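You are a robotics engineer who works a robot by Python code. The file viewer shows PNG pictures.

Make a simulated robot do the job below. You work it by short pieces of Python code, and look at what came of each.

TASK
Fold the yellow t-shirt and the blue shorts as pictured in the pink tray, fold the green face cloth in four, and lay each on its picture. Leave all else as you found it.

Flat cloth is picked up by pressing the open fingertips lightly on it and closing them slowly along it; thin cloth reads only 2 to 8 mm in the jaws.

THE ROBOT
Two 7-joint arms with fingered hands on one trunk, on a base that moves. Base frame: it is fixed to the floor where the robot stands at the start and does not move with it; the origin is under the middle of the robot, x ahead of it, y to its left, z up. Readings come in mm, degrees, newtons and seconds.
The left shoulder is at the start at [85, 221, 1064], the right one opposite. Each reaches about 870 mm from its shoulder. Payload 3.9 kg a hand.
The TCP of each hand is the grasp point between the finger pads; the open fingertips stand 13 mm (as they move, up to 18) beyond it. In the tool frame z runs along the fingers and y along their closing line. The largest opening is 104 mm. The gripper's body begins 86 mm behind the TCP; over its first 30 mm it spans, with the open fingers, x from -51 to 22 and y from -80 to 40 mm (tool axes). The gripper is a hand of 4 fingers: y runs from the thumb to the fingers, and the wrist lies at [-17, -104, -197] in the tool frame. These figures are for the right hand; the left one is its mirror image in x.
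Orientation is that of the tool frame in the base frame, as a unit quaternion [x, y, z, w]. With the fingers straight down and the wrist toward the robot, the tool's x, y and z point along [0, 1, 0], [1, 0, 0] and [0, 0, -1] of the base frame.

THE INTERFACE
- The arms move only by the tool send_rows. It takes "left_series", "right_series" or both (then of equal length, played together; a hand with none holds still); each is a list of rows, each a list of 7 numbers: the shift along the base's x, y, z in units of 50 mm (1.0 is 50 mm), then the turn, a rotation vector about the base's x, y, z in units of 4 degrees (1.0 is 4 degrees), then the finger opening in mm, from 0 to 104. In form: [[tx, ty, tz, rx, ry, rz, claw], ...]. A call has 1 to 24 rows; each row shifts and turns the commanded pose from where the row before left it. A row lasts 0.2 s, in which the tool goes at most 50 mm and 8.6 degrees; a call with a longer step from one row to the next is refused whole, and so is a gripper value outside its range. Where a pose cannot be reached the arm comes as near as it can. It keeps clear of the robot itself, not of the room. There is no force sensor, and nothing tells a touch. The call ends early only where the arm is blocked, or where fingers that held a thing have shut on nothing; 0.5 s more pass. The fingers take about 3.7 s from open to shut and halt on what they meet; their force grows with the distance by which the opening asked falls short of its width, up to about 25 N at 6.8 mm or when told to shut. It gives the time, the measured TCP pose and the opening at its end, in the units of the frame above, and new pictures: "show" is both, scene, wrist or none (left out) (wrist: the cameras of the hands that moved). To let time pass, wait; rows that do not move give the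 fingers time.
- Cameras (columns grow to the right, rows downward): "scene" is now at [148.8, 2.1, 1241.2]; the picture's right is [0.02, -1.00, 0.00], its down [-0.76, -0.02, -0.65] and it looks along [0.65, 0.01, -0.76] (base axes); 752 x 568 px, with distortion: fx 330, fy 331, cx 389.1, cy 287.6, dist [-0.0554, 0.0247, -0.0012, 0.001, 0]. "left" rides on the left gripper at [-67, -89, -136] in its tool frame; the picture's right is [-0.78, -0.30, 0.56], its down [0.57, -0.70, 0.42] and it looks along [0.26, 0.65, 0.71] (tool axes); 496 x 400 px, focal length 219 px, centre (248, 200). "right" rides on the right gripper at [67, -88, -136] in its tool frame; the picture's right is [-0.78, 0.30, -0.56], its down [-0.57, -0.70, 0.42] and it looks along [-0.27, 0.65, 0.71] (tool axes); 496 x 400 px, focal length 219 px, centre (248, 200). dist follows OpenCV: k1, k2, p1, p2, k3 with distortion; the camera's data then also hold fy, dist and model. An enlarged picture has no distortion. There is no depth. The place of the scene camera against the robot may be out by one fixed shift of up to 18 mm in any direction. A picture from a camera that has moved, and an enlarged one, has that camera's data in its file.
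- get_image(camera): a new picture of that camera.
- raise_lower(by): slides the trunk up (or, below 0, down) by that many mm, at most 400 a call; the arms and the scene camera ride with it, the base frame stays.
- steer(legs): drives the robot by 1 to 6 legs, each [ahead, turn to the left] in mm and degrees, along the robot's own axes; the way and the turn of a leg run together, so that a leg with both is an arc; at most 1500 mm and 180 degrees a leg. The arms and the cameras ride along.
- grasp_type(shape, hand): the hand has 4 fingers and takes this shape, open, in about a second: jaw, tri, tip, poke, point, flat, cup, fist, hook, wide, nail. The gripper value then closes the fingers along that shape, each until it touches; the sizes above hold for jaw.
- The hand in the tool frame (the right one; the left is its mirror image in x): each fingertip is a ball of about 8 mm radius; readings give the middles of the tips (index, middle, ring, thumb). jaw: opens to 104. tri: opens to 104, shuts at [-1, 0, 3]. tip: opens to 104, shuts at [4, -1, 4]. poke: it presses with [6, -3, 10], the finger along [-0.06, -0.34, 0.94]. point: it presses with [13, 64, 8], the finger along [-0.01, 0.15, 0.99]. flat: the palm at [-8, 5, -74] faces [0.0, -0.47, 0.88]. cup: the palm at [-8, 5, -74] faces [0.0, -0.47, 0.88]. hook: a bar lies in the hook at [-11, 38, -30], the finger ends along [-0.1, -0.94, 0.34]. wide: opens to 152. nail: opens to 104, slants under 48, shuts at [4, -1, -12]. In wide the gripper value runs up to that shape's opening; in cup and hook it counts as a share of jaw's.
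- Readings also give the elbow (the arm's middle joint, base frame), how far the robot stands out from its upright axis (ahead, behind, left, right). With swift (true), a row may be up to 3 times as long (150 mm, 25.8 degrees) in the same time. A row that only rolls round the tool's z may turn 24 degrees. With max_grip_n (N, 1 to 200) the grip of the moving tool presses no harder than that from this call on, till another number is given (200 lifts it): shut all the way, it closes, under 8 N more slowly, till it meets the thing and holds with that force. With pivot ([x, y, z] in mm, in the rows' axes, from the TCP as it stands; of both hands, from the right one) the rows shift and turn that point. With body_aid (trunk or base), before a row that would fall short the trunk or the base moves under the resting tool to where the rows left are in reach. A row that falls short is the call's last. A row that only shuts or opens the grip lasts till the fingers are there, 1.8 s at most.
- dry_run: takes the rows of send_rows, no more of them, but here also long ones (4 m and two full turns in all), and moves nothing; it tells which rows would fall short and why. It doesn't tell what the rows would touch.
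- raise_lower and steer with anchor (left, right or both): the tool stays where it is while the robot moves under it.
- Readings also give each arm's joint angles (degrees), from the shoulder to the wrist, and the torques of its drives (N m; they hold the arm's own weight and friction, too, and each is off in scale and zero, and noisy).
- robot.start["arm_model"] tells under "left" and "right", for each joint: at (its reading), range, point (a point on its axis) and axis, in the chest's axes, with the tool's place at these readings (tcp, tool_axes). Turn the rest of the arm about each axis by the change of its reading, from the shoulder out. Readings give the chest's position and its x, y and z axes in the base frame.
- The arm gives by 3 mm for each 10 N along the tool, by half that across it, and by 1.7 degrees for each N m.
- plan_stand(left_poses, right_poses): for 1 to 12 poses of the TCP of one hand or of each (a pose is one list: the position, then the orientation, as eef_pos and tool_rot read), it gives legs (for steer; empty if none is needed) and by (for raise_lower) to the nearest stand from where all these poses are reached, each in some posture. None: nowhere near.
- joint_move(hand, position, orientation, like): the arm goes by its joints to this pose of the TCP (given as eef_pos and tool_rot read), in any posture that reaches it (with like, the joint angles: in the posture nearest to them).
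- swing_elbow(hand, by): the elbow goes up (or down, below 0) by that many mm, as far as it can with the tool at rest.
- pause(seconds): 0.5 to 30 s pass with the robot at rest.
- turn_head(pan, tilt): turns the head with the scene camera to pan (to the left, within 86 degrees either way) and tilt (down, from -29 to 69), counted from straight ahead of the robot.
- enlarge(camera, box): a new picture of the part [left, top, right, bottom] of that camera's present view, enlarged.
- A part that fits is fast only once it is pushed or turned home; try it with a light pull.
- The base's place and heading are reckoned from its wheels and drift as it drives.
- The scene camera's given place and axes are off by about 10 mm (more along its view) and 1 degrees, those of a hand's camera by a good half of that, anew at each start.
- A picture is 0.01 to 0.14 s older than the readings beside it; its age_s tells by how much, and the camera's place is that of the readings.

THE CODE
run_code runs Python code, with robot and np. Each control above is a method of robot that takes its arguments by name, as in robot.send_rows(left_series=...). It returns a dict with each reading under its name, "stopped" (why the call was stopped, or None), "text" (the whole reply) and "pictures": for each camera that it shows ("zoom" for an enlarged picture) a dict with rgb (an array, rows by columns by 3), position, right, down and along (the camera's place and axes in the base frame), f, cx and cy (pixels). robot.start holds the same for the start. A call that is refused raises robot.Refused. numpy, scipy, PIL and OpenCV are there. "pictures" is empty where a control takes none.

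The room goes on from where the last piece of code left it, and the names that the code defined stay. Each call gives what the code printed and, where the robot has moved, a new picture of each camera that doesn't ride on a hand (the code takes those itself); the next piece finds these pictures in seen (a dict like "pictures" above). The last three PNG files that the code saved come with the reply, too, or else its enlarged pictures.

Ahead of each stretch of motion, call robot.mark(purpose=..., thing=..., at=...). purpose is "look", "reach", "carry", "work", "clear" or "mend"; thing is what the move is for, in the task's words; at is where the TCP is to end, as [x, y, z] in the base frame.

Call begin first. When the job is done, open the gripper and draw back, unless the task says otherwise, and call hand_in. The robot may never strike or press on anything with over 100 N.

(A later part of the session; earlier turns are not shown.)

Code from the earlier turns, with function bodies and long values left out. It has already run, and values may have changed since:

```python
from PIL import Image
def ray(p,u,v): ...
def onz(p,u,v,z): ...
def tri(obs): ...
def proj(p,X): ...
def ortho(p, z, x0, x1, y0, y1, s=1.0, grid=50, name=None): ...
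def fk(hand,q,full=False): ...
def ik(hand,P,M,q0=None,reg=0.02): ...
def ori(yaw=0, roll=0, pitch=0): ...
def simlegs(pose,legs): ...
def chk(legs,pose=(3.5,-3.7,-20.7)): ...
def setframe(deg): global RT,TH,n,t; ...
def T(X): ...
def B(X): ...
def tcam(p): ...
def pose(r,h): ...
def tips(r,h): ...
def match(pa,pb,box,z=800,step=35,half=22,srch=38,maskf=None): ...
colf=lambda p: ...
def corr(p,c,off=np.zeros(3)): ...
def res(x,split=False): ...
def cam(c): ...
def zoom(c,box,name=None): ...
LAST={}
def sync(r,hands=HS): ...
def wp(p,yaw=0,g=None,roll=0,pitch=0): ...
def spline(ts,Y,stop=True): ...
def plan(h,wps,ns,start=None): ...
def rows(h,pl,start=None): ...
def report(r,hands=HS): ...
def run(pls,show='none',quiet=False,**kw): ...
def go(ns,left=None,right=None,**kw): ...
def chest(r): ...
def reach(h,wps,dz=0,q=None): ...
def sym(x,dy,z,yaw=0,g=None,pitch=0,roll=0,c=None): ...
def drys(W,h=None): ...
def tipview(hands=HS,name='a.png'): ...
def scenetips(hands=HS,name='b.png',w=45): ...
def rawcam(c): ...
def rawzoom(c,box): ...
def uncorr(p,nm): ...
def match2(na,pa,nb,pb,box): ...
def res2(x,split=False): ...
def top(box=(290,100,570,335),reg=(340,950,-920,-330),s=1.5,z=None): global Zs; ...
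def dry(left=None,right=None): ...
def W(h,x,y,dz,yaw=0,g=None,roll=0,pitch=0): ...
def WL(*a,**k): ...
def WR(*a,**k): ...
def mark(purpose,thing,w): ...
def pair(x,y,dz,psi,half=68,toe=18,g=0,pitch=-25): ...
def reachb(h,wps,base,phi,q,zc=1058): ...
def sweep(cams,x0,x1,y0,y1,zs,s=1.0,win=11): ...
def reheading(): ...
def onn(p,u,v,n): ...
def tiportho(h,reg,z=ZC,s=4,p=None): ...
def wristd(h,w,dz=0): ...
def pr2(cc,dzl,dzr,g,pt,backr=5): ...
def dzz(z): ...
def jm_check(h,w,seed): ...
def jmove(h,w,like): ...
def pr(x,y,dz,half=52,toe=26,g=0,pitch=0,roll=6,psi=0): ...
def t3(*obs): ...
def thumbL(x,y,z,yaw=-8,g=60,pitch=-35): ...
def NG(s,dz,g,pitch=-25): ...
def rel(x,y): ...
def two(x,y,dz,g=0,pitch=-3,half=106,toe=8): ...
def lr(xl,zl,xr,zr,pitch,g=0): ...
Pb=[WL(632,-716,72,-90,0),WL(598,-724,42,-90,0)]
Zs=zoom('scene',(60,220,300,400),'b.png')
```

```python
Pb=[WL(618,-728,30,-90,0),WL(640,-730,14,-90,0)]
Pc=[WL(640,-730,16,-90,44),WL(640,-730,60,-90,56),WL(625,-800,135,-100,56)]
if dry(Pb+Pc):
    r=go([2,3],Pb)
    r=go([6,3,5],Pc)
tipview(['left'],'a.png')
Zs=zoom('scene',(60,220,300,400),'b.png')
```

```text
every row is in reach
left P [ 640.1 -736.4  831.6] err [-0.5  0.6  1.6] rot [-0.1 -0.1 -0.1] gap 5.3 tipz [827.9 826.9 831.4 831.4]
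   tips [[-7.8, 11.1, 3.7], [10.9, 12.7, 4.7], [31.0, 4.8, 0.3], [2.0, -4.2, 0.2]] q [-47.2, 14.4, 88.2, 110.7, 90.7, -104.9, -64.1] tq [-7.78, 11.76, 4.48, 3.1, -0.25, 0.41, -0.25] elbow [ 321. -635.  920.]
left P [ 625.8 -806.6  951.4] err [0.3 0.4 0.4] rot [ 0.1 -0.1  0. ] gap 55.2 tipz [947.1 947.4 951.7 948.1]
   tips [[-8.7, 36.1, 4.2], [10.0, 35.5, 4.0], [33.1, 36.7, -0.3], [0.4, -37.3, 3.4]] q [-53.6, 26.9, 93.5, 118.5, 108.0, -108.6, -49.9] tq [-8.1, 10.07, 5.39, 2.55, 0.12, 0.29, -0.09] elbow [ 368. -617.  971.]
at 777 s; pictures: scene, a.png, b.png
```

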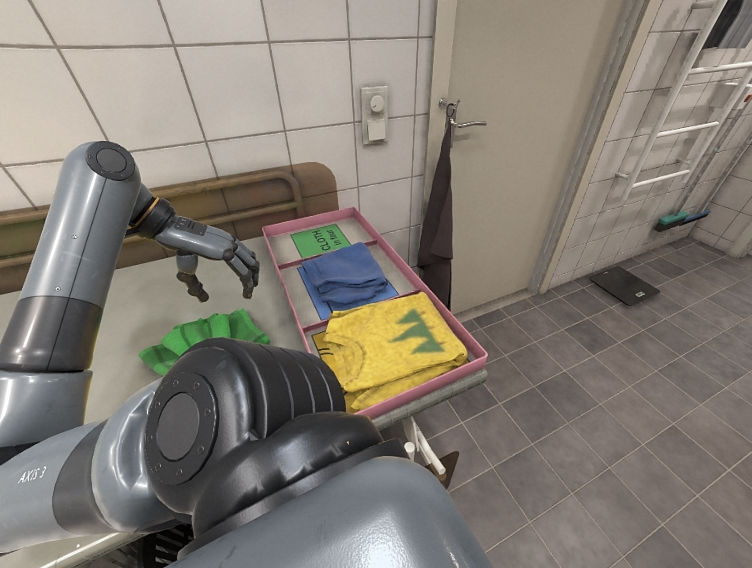

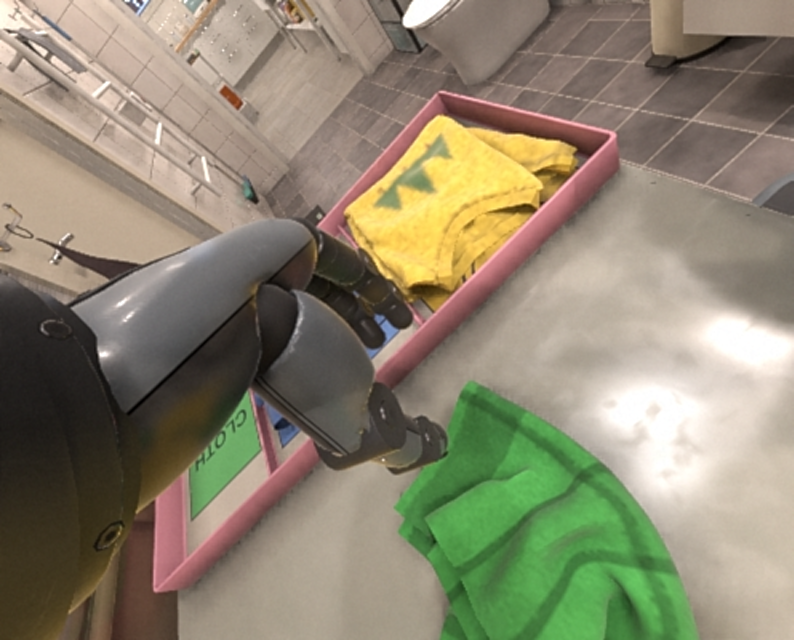

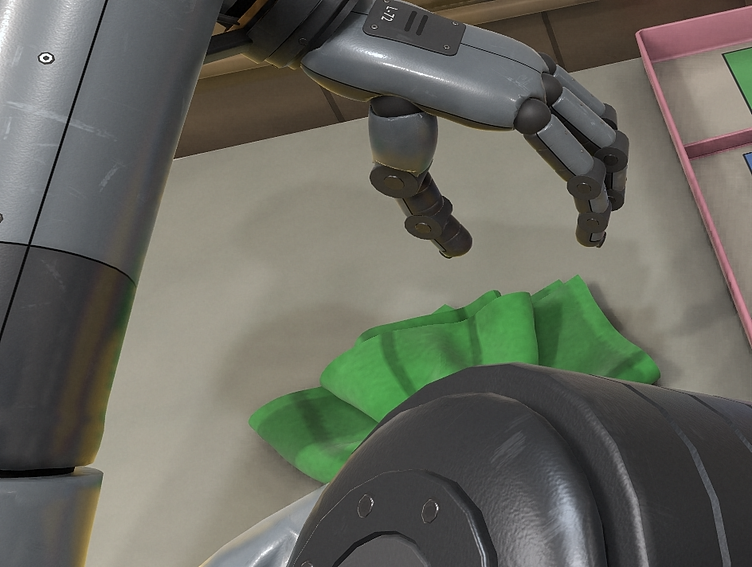

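```python
mark('mend','green face cloth',WL(625,-800,135,-100))
r=robot.steer(legs=[[-110,0],[0,85]],anchor='left');LAST['r']=r;sync(r);reheading()
print(r['stopped'],r['text'][-60:]);report(r)
c,A=chest(r);print(c,np.degrees(np.arctan2(A[1,0],A[0,0])))
r=robot.turn_head(pan=0,tilt=55);LAST['r']=r
top((270,130,550,340),(440,860,-940,-460),1.9,806)
tipview(['left','right'],'a.png')
```

```text
None  0.0001, 1.0]]
head pan, tilt: [62.0, 40.1]
cut short: leg 2
left P [ 625.1 -802.9  951.6] err [0. 0. 0.] rot [0. 0. 0.] gap 55.2 tipz [947.4 947.6 951.8 948.2]
   tips [[-8.7, 36.1, 4.2], [10.0, 35.5, 4.0], [33.1, 36.7, -0.3], [0.4, -37.3, 3.4]] q [-22.4, 72.8, 40.7, 119.3, 104.3, -81.1, -29.4] tq [4.93, 13.05, 6.26, 1.37, -0.42, 0.57, -0.1] elbow [ 458. -437. 1034.]
right P [  123.3 -1310.3   936.3] err [0. 0. 0.] rot [0. 0. 0.] gap 34.9 tipz [934.5 933.7 938.3 930.8]
   tips [[8.9, 25.3, 3.9], [-10.8, 24.8, 4.7], [-31.7, 25.9, 0.3], [-0.8, -25.8, 3.4]] q [29.9, 95.8, -31.4, 130.0, 68.7, -47.9, 39.1] tq [9.69, 11.58, 8.32, -1.59, -1.26, 0.44, 0.23] elbow [ -304. -1108.  1135.]
[  29.83 -704.23 1097.4 ] -54.967451236423194
at 787 s; pictures: scene, b.png, o.png, a.png
```

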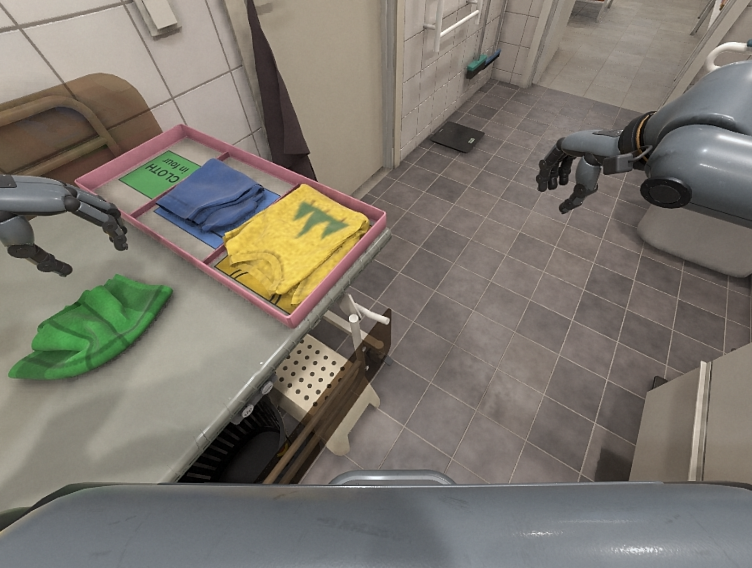

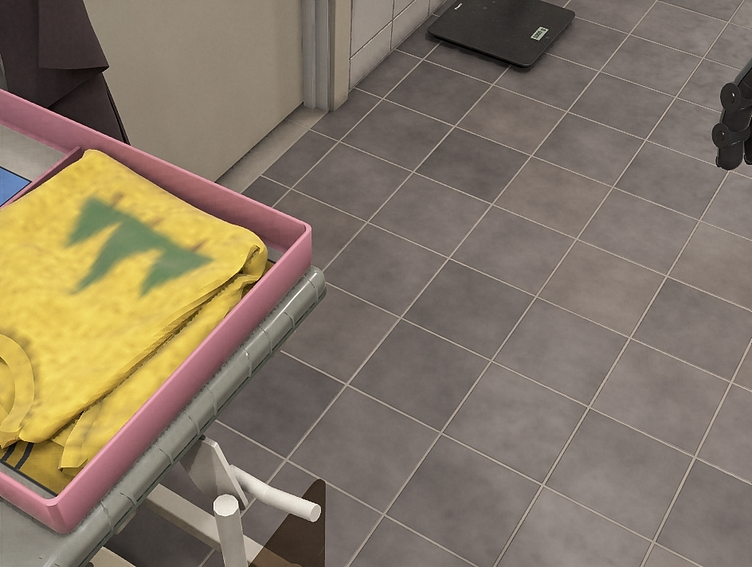

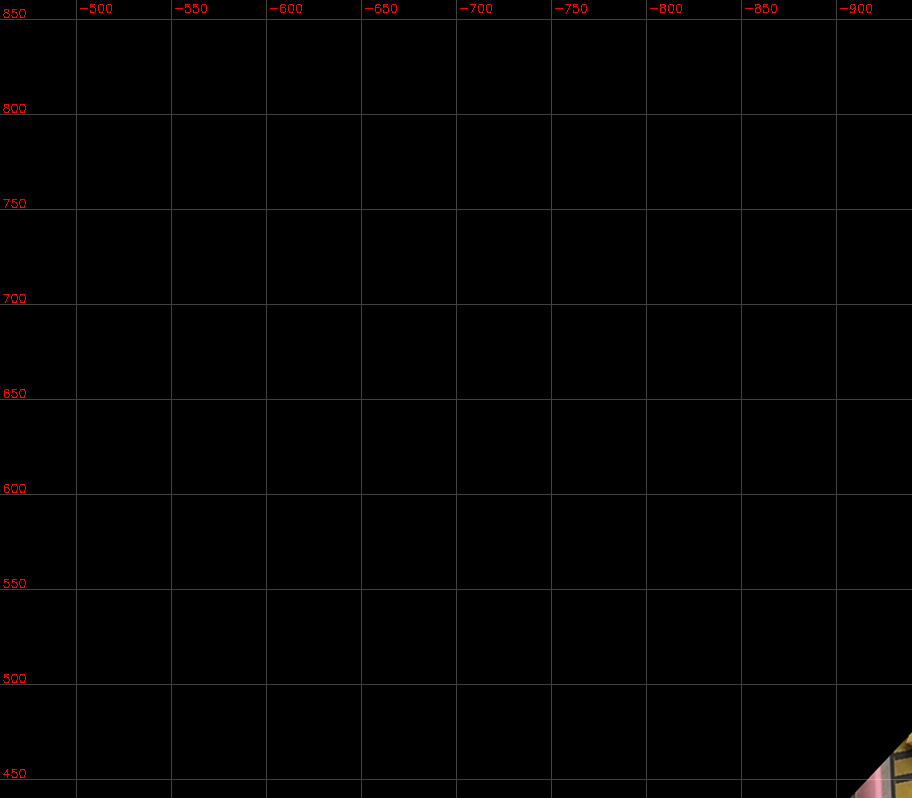

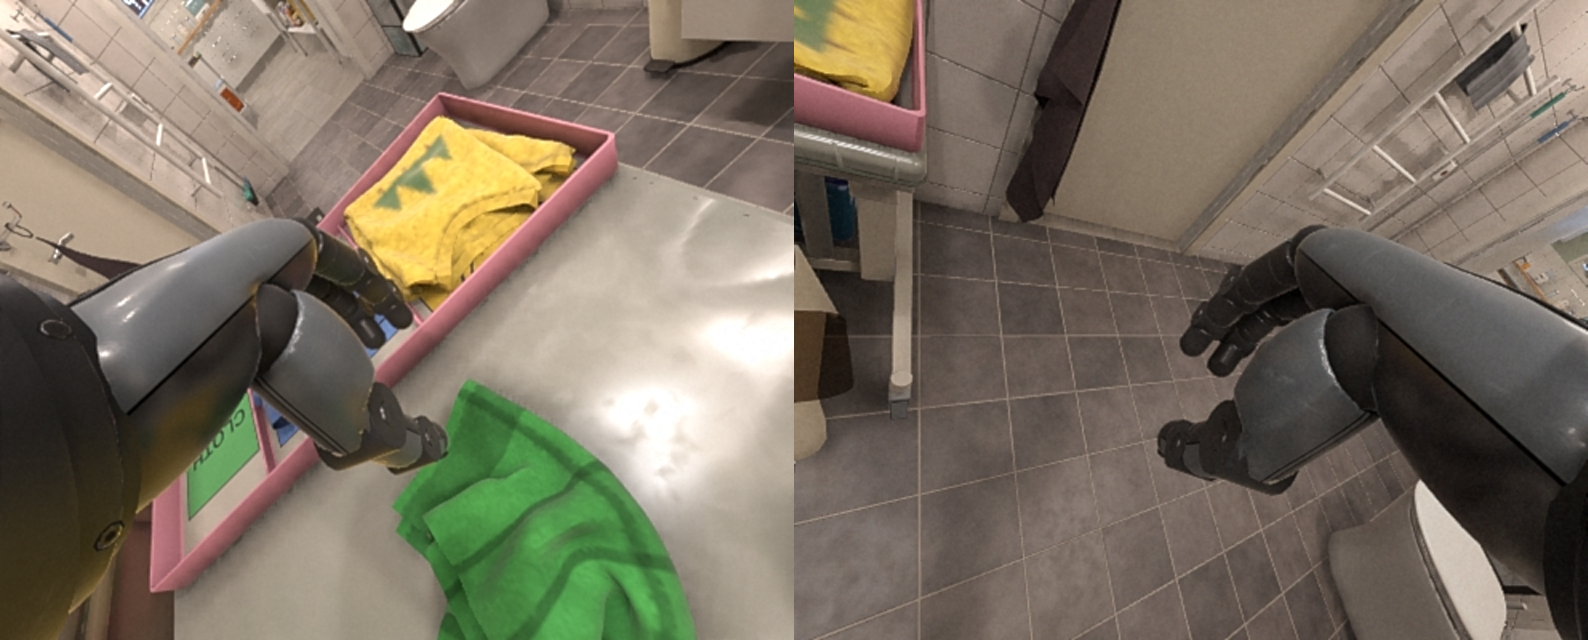

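```python
r=robot.steer(legs=[[0,55]]);LAST['r']=r;sync(r);reheading()
print(r['stopped'],r['text'][-60:]);report(r)
c,A=chest(r);print(c,np.degrees(np.arctan2(A[1,0],A[0,0])))
top((290,150,490,300),(480,820,-920,-500),2.2,806)
tipview(['left','right'],'a.png')
```

```text
None 0.0003], [0.0002, -0.0002, 1.0]]
head pan, tilt: [0.0, 55.1]
left P [ 459.1 -280.5  951.4] err [0. 0. 0.] rot [0. 0. 0.] gap 55.2 tipz [947.2 947.3 951.6 948. ]
   tips [[-8.7, 36.1, 4.2], [10.0, 35.5, 4.0], [33.1, 36.7, -0.3], [0.4, -37.3, 3.4]] q [-22.3, 72.7, 40.7, 119.3, 104.3, -81.1, -29.4] tq [5.18, 13.08, 6.46, 1.34, -0.57, 0.59, -0.08] elbow [  65. -201. 1034.]
right P [ 575.5 -984.7  935.7] err [0. 0. 0.] rot [0. 0. 0.] gap 34.9 tipz [933.9 933.1 937.7 930.2]
   tips [[8.9, 25.3, 3.9], [-10.8, 24.8, 4.7], [-31.7, 25.9, 0.3], [-0.8, -25.8, 3.4]] q [29.9, 95.8, -31.4, 130.0, 68.7, -47.9, 39.1] tq [8.99, 12.08, 8.7, -1.09, -1.19, 0.55, 0.17] elbow [  160. -1211.  1135.]
[  30.  -704.7 1097.4] -0.9201599637618645
at 790 s; pictures: scene, b.png, o.png, a.png
```

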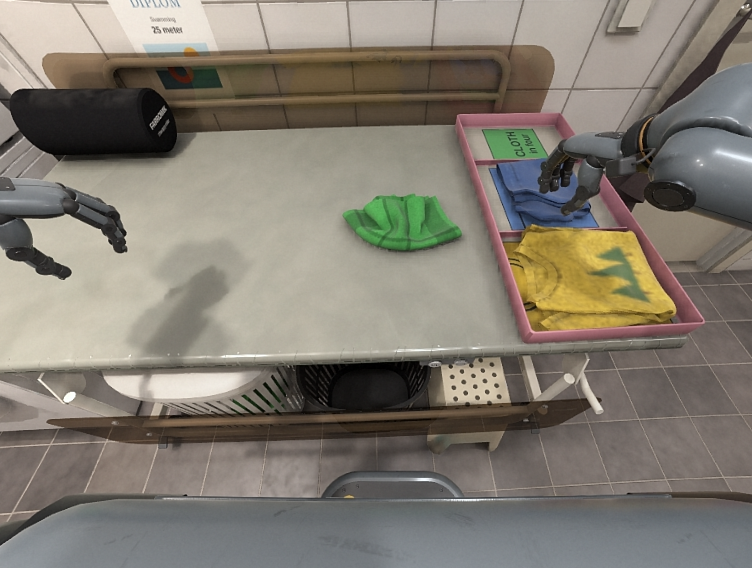

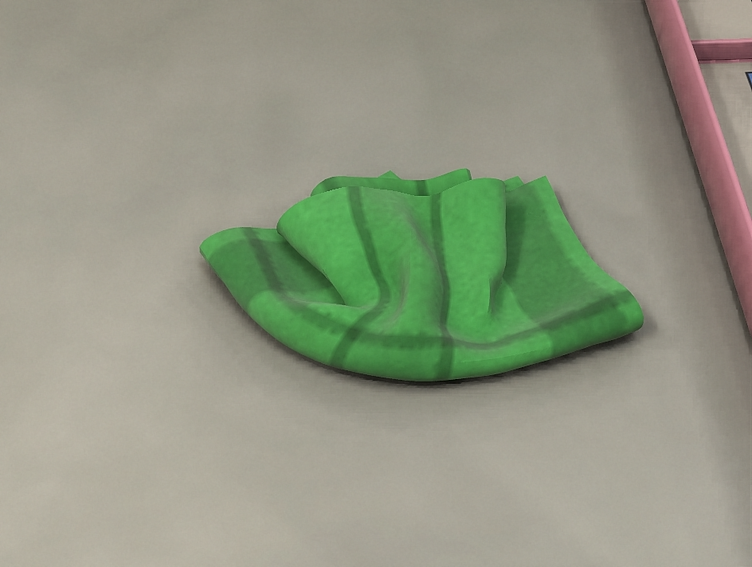

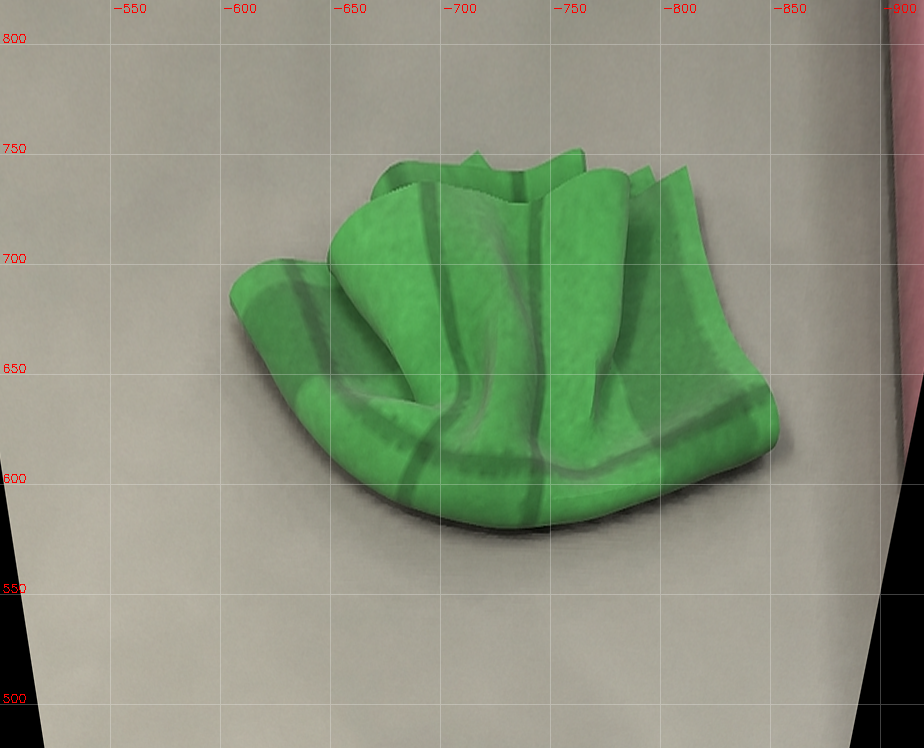

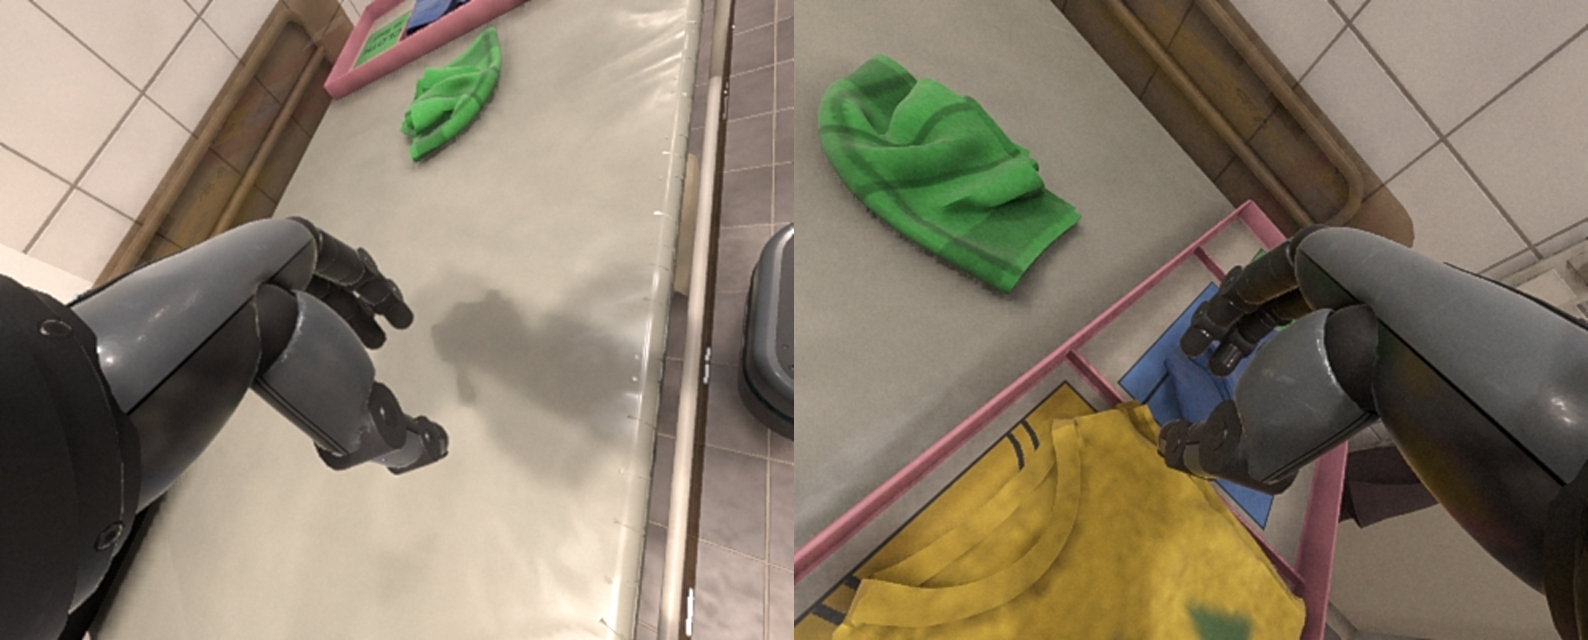

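```python
def at(h,N,yaw,s,dz,g,pitch=-12,roll=3):
    a=np.radians(yaw);p=np.array(N,float)+s*np.array([np.cos(a),np.sin(a)])
    return W(h,p[0],p[1],dz,yaw,g,roll=(-roll if h=='left' else roll),pitch=pitch)
NL,YL=(668,-613),-60;NR,YR=(604,-822),22
L=[WL(560,-450,120,-52,50,pitch=-6),at('left',NL,YL,10,52,44)];R=[WR(590,-900,110,19,42,pitch=-9),at('right',NR,YR,16,52,48)]
if dry(L,R):
    mark('reach','green face cloth',L[-1])
    r=go([7,8],L,R)
tipview(['left','right'],'a.png')
b=tiportho('left',(590,770,-730,-550),z=812,s=4)
a=tiportho('right',(540,720,-900,-720),z=812,s=4)
Image.fromarray(np.hstack([b,a])).save('o.png')
Zs=zoom('scene',(290,150,490,300),'b.png')
```

```text
every row is in reach
left P [ 680.  -622.2  867.5] err [ 0.  -0.4 -0.5] rot [ 0.1  0.1 -0.1] gap 44.5 tipz [869.2 868.8 871.7 857.6]
   tips [[-8.6, 29.2, 4.8], [10.5, 30.2, 4.4], [31.8, 29.8, 0.2], [-0.1, -31.4, 3.6]] q [46.1, 46.8, -36.2, 94.2, 82.3, -58.1, -18.7] tq [16.72, 7.8, 6.55, 3.06, -0.67, 0.9, -0.06] elbow [ 325. -318.  985.]
right P [ 621.1 -818.3  863.5] err [-0.2  0.2  0.5] rot [-0.2  0.1 -0.2] gap 46.8 tipz [866.6 865.1 868.3 854.1]
   tips [[9.2, 32.5, 4.1], [-11.5, 30.6, 4.2], [-31.8, 32.1, 0.2], [0.5, -31.5, 3.0]] q [38.2, 60.0, -48.9, 121.1, 34.5, -54.5, 50.0] tq [12.28, 7.18, 8.67, 4.04, -1.31, 0.47, 0.16] elbow [  261. -1152.   996.]
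at 793 s; pictures: scene, a.png, o.png, b.png
```

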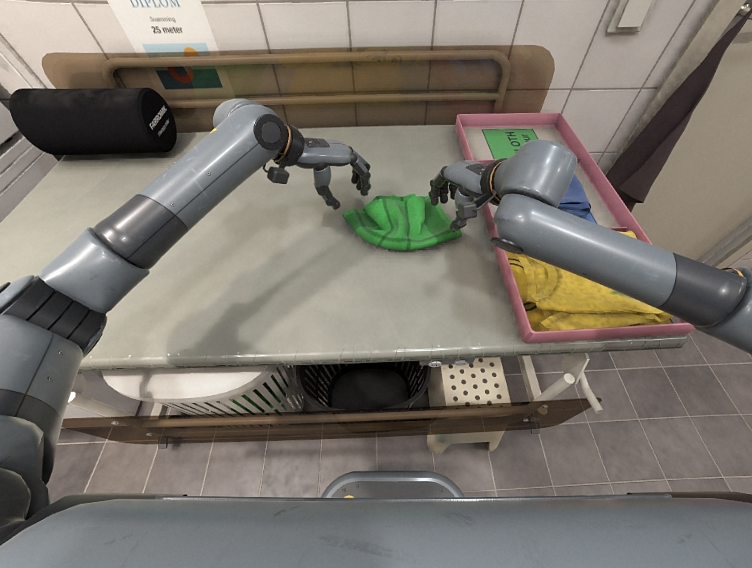

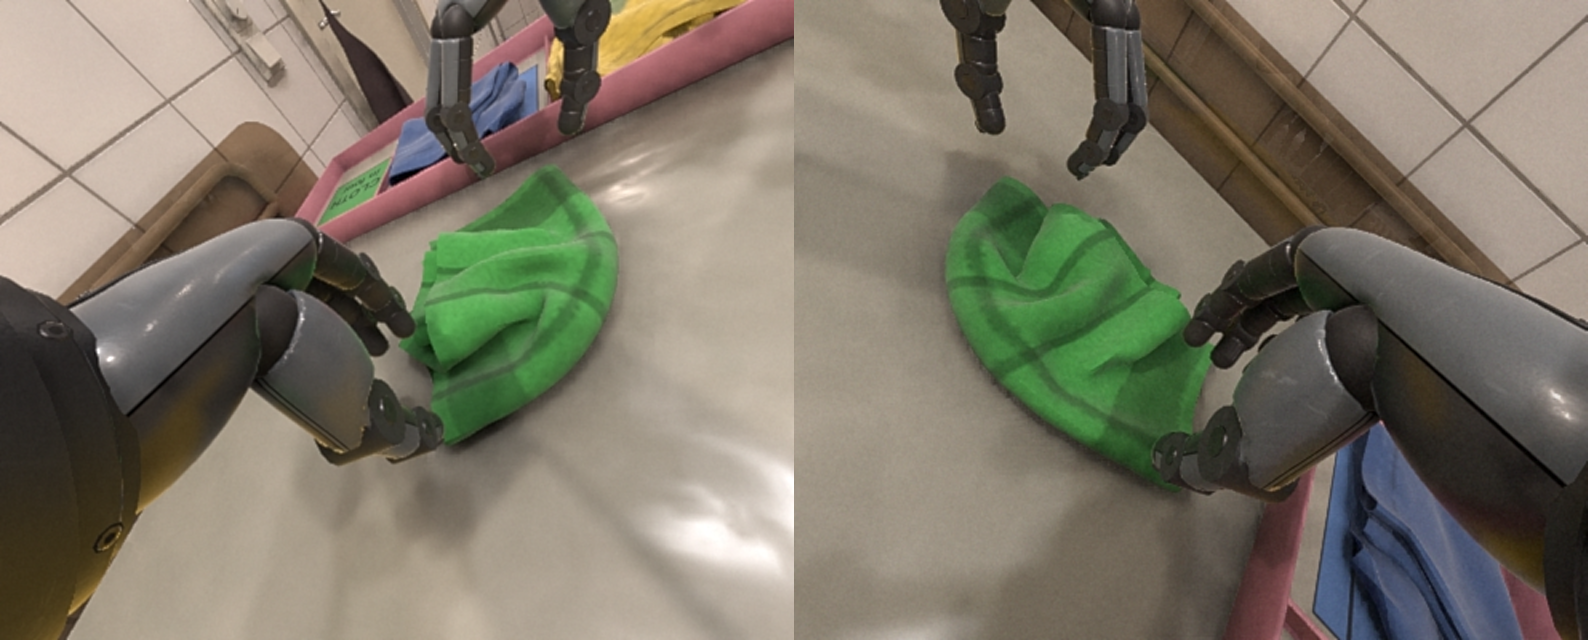

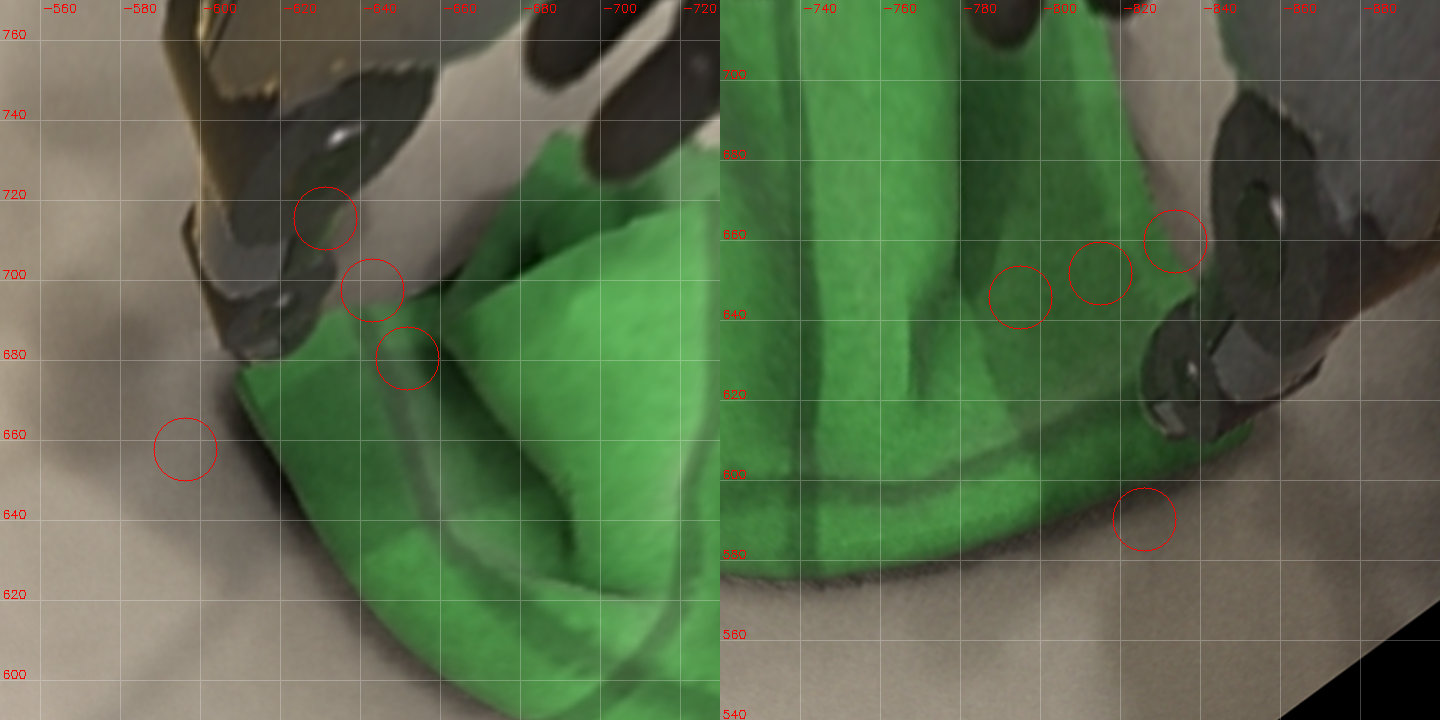

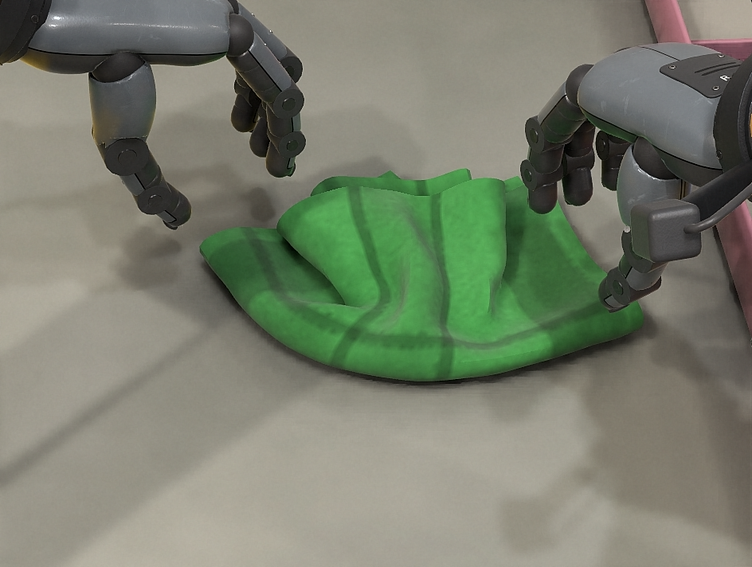

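```python
NL=(648,-627);NR=(605,-819)
L=[at('left',NL,YL,11,26,44,pitch=-9),at('left',NL,YL,11,2.5,44,pitch=-7)];R=[at('right',NR,YR,16,24,48,pitch=-9),at('right',NR,YR,16,-1.5,48,pitch=-7)]
r=go([3,3],L,R)
L=[at('left',NL,YL,18,-0.5,0,pitch=-7)]*2;R=[at('right',NR,YR,23,-4,0,pitch=-7)]*2
r=go([11,3],L,R)
tipview(['left','right'],'a.png')
Zs=zoom('scene',(290,150,490,300),'b.png')
```

```text
left P [ 660.8 -637.1  821.5] err [ 0.3 -0.5  3. ] rot [-0.3 -0.2 -0.2] gap 44.0 tipz [820.9 820.5 823.5 813.9]
   tips [[-8.6, 29.2, 4.8], [10.5, 30.2, 4.4], [31.8, 29.8, 0.2], [-0.1, -31.4, 3.6]] q [44.6, 44.7, -41.0, 95.2, 76.5, -57.4, -15.5] tq [13.82, 5.55, 4.91, 2.59, -0.51, 0.07, -0.16] elbow [ 323. -326.  972.]
right P [ 622.4 -815.8  812.7] err [ 0.1 -0.2  3.2] rot [ 0.1  0.  -0.1] gap 47.0 tipz [813.1 812.8 814.7 805.9]
   tips [[9.2, 32.5, 4.1], [-10.8, 32.0, 3.3], [-31.8, 32.1, 0.2], [0.5, -31.5, 3.0]] q [38.9, 56.4, -53.5, 115.2, 35.2, -53.7, 48.2] tq [11.1, 6.61, 6.59, 3.6, -0.79, 0.25, 0.15] elbow [  269. -1139.   984.]
left P [ 663.3 -642.8  821. ] err [-0.7 -0.1  5.5] rot [-0.3 -0.3 -0.2] gap 9.9 tipz [819.1 819.5 819.4 819.8]
   tips [[-7.9, 13.4, 4.1], [10.9, 13.5, 2.7], [29.7, 7.9, 1.1], [-1.0, -4.9, 0.6]] q [45.2, 43.8, -41.5, 94.1, 76.1, -57.2, -15.5] tq [12.61, 6.13, 3.91, 1.72, -0.71, -0.13, -0.17] elbow [ 327. -330.  972.]
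right P [ 627.2 -812.6  812.1] err [-1.6  0.3  5.1] rot [ 0.3 -0.3 -0.1] gap 11.9 tipz [810.4 810.5 810.9 811.5]
   tips [[7.7, 14.2, 4.0], [-11.4, 16.4, 3.1], [-30.2, 10.8, 0.9], [1.0, -4.7, 0.1]] q [39.3, 55.4, -53.7, 113.9, 34.9, -53.3, 48.1] tq [9.86, 6.44, 5.39, 3.01, -0.29, -0.13, 0.09] elbow [  273. -1134.   981.]
at 800 s; pictures: scene, a.png, b.png
```

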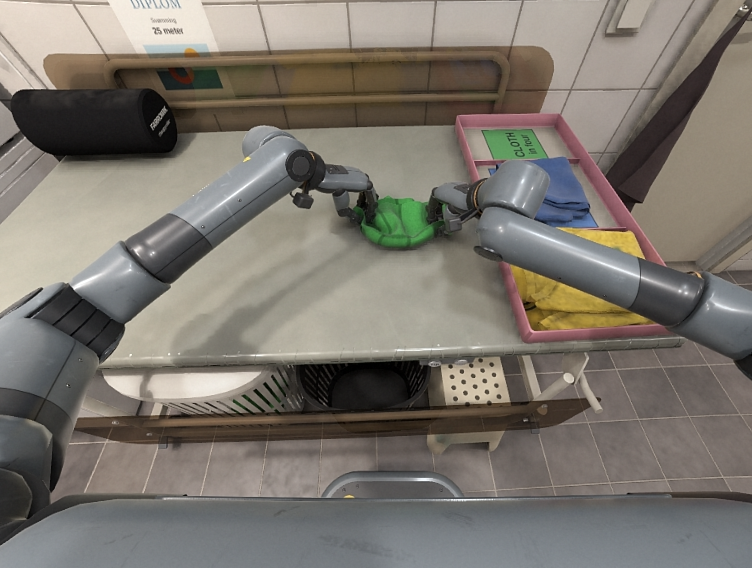

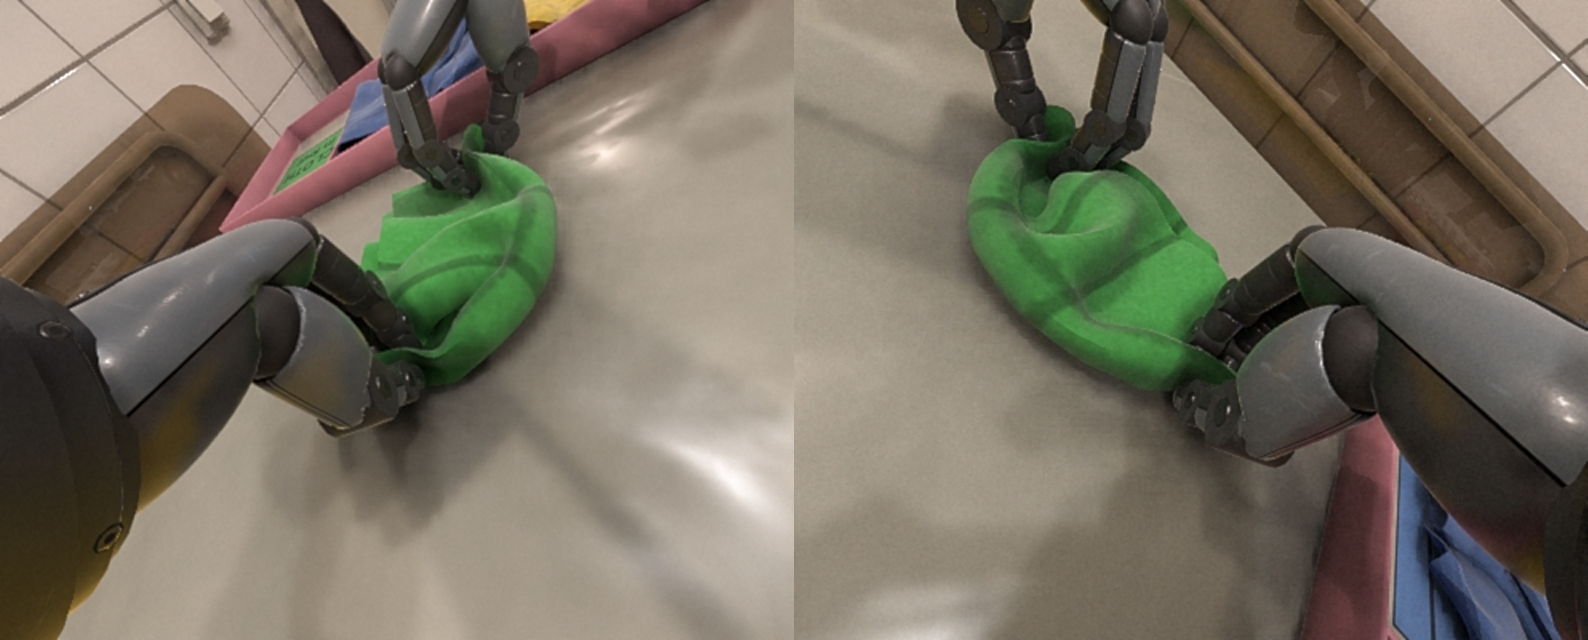

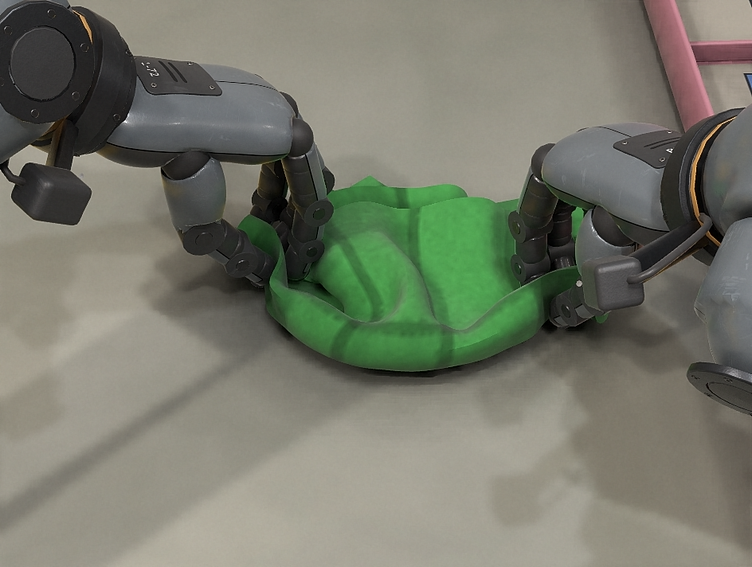

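```python
L=[WL(652,-630,40,-48,0,pitch=-7,roll=-3),WL(650,-605,105,-22,0,pitch=-7,roll=-3),WL(655,-592,150,-5,0,pitch=-7,roll=-2)]
R=[WR(628,-810,40,20,0,pitch=-7,roll=3),WR(640,-806,105,12,0,pitch=-7,roll=3),WR(655,-802,150,5,0,pitch=-7,roll=2)]
if dry(L,R):
    mark('mend','green face cloth',L[-1])
    r=go([4,5,5],L,R)
tipview(['left','right'],'a.png')
Zs=zoom('scene',(270,100,510,280),'b.png')
```

```text
every row is in reach
left P [ 662.3 -592.7  965.9] err [ 0.3 -0.6 -0.1] rot [-0.1  0.1  0. ] gap 7.7 tipz [963.7 964.4 964.7 964.8]
   tips [[-7.2, 12.0, 3.9], [10.9, 13.5, 2.7], [29.7, 7.5, 1.0], [1.9, -3.8, 0.6]] q [49.3, 49.1, -38.3, 114.5, 38.6, -83.9, 55.3] tq [15.48, 5.99, 6.41, 2.14, -1.76, 0.52, -0.15] elbow [ 331. -314. 1004.]
right P [ 656.6 -803.9  962. ] err [-0.8  0.6  1. ] rot [ 0.2  0.1 -0.1] gap 10.9 tipz [960.3 959.2 961.5 961.3]
   tips [[8.7, 13.2, 3.7], [-11.3, 15.2, 4.2], [-30.4, 10.4, 0.6], [-0.7, -4.9, 0.1]] q [56.6, 51.8, -48.0, 114.4, 41.4, -79.7, 61.7] tq [14.13, 6.85, 8.73, 2.28, -1.57, 0.39, 0.12] elbow [  330. -1105.  1035.]
at 805 s; pictures: scene, a.png, b.png
```

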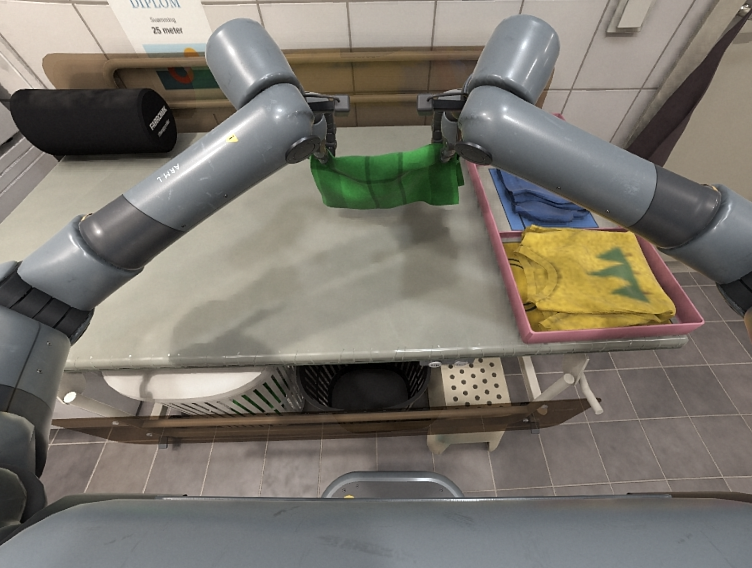

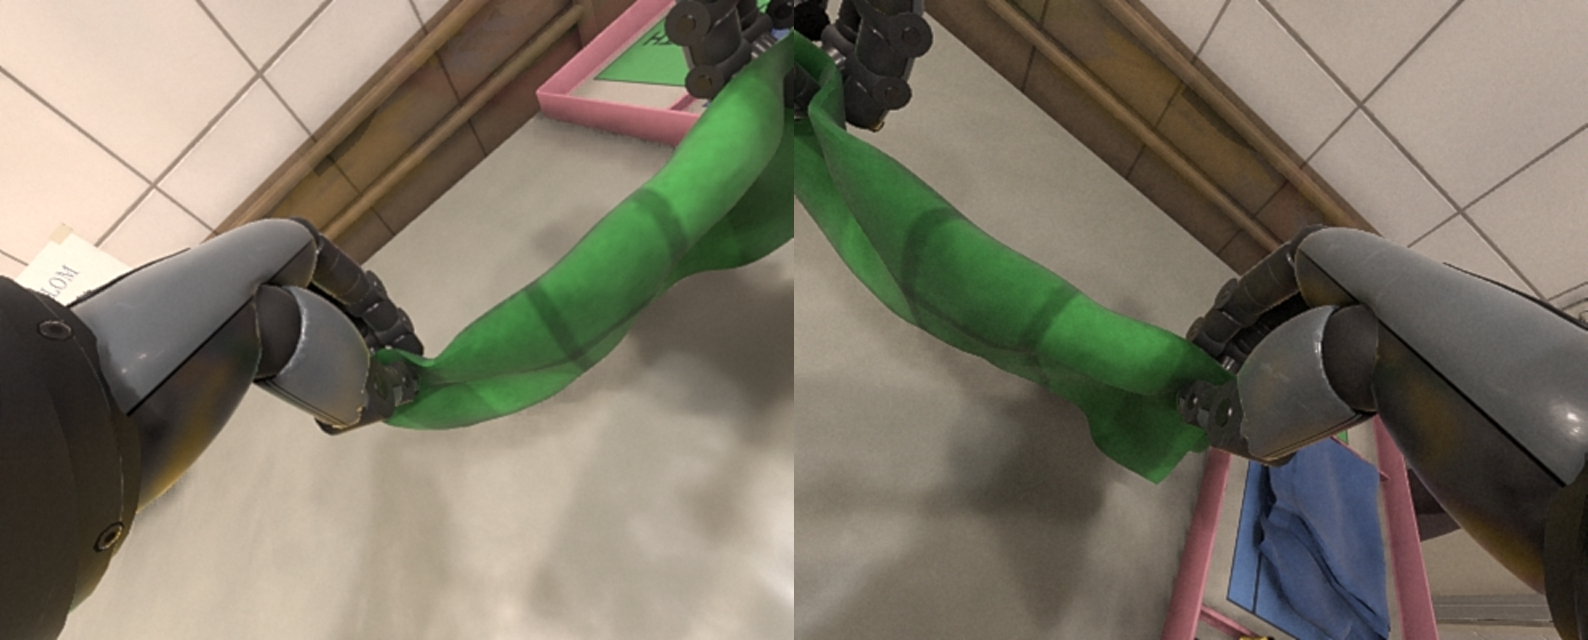

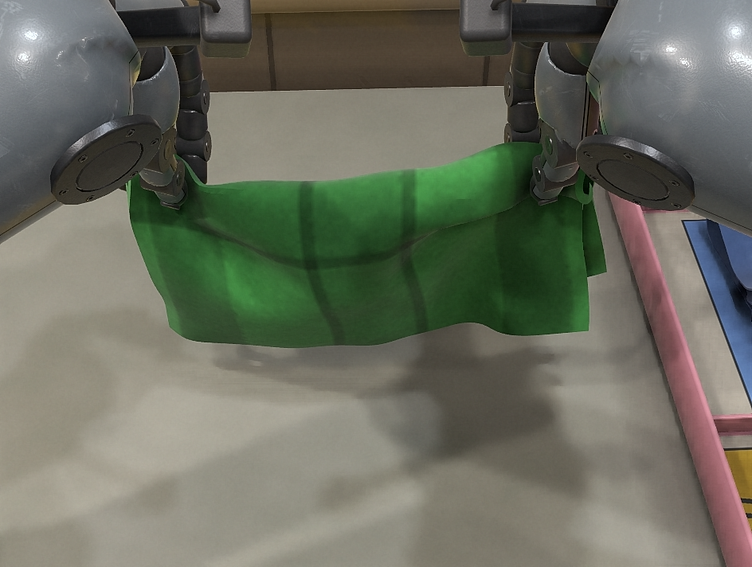

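```python
def tw(x,y,dz,g=0,pitch=-7,half=108,toe=4):
    return WL(x,y+half,dz,-toe,g,pitch=pitch,roll=-2),WR(x,y-half,dz,toe,g,pitch=pitch,roll=2)
S=[tw(712,-682,145,pitch=-14),tw(722,-675,122,pitch=-18),tw(690,-675,100,pitch=-20),tw(648,-675,74,pitch=-22),tw(608,-675,42,pitch=-24),tw(578,-675,16,pitch=-25)]
L,R=[s[0] for s in S],[s[1] for s in S]
if dry(L,R):
    mark('mend','green face cloth',L[-1])
    r=go([4,2,3,3,3,3],L,R)
tipview(['left','right'],'a.png')
top((280,160,480,310),(480,800,-880,-480),2.2,806)
```

```text
every row is in reach
left P [ 584.4 -567.4  831.3] err [-0.6 -0.2 -0.7] rot [ 0.2  0.3 -0.1] gap 7.6 tipz [833.  833.2 832.6 829.6]
   tips [[-7.2, 12.0, 3.9], [11.4, 14.4, 4.1], [29.7, 7.5, 1.0], [0.9, -3.0, 0.5]] q [14.2, 54.2, -44.8, 127.6, -9.2, -60.8, 72.2] tq [10.23, 6.21, 4.89, 4.52, -1.66, 0.31, -0.02] elbow [ 193. -266.  924.]
right P [ 580.  -785.   827.8] err [-0.5  0.5  0.8] rot [ 0.1  0.1 -0.1] gap 10.4 tipz [830.2 830.8 830.5 825.4]
   tips [[7.2, 13.2, 3.8], [-10.4, 16.7, 4.0], [-30.4, 10.4, 0.6], [-1.3, -4.1, 0.7]] q [31.4, 51.6, -62.8, 124.3, -10.8, -68.4, 83.4] tq [9.98, 5.07, 6.91, 6.56, -1.46, -0.07, 0.13] elbow [  248. -1128.   943.]
at 809 s; pictures: scene, a.png, b.png, o.png
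```

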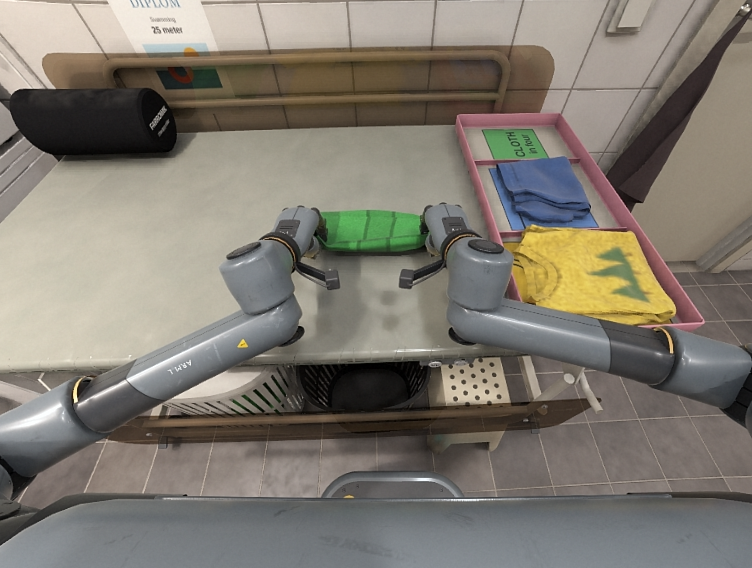

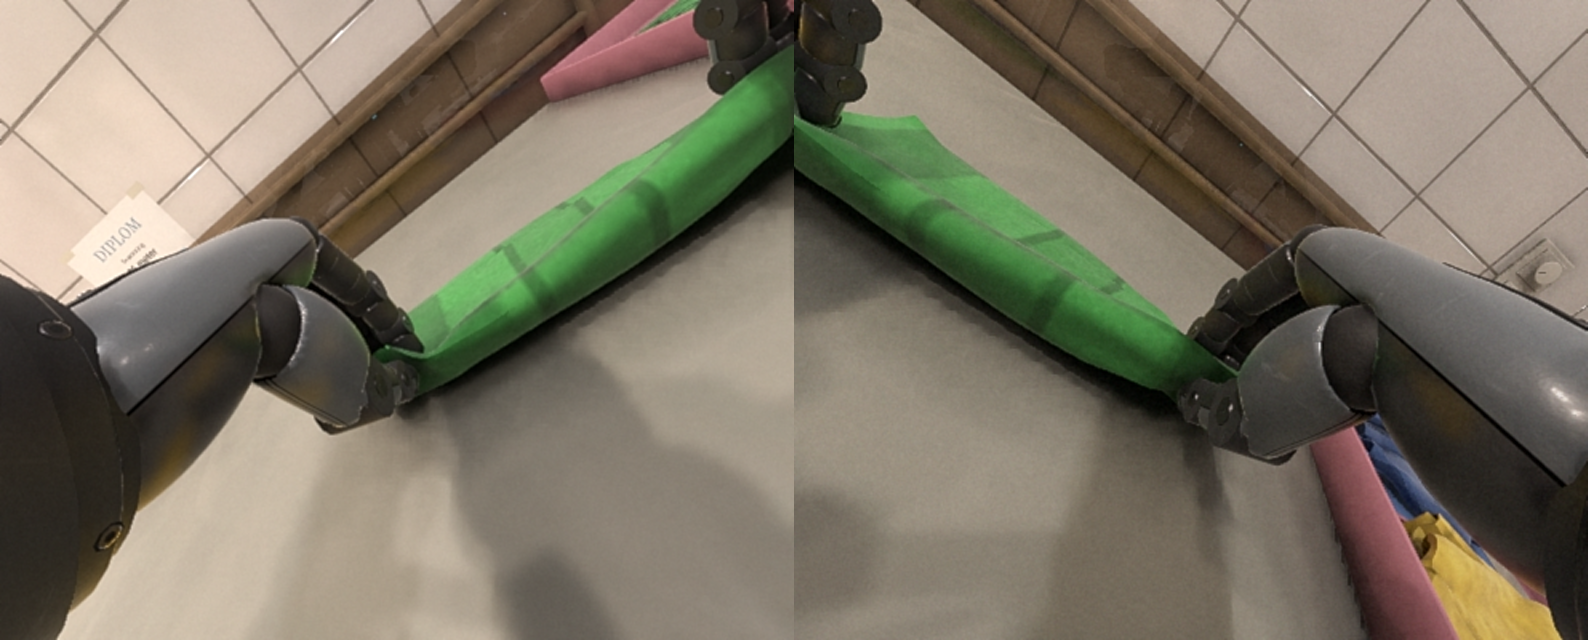

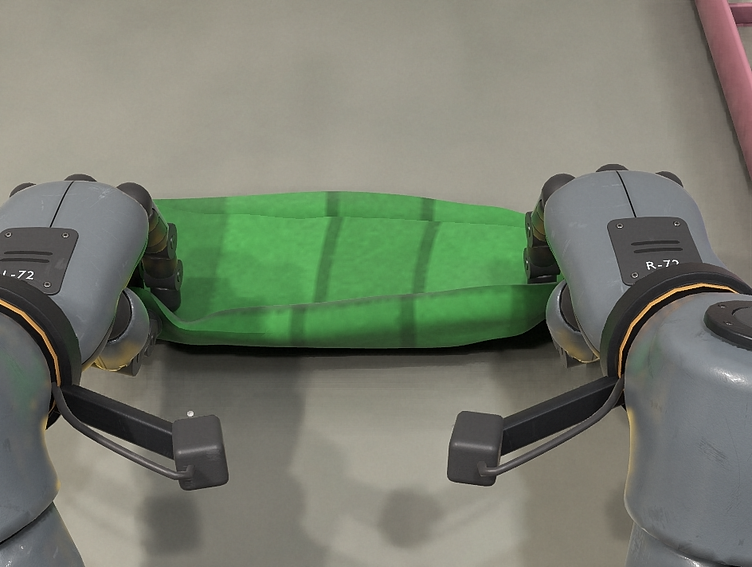

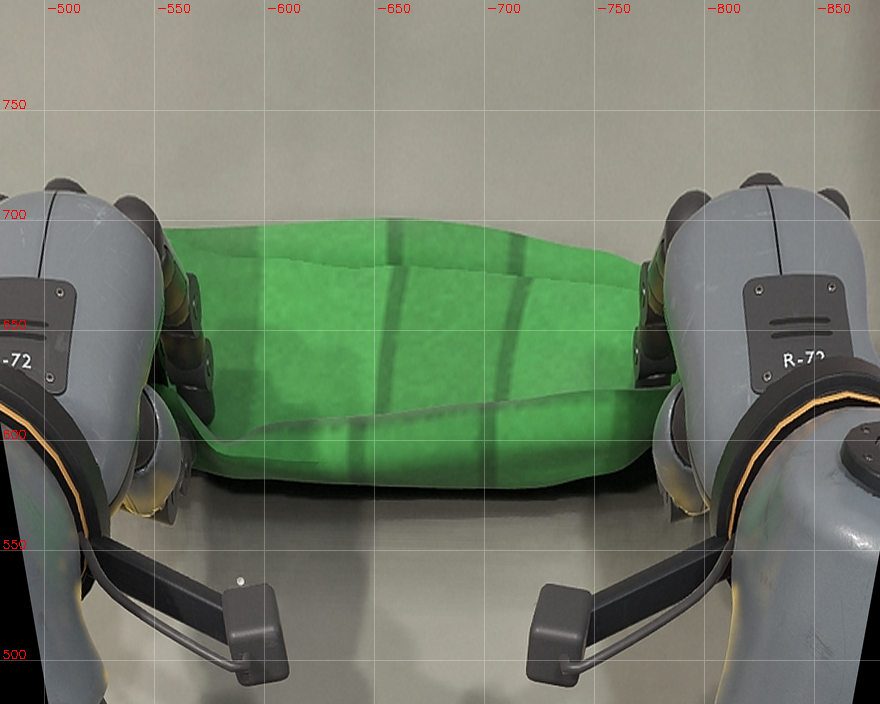

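```python
S=[tw(574,-675,18,g=46,pitch=-20),tw(566,-675,62,g=50,pitch=-12)]
L,R=[s[0] for s in S],[s[1] for s in S]
L.append(WL(560,-610,100,-45,50,pitch=-4));R.append(WR(630,-815,100,45,50,pitch=-4))
if dry(L,R):
    mark('clear','green face cloth',L[-1])
    r=go([6,3,7],L,R)
tipview(['left','right'],'a.png')
top((280,160,480,310),(480,800,-880,-480),2.2,806)
```

```text
every row is in reach
Traceback (most recent call last):
  File "code263", line 6, in <module>
    r=go([6,3,7],L,R)
  File "code20", line 44, in go
    return run({h:plan(h,w,ns) for h,w in (('left',left),('right',right)) if w},**kw)
  File "code20", line 34, in run
    assert kw.get('swift') or (mt<=1.0 and mr<=2.14),(h,mt,mr)
           ^^^^^^^^^^^^^^^^^^^^^^^^^^^^^^^^^^^^^^^^^
AssertionError: ('left', np.float64(0.38855079529043723), np.float64(2.213972414565413))
at 809 s; pictures: scene
```

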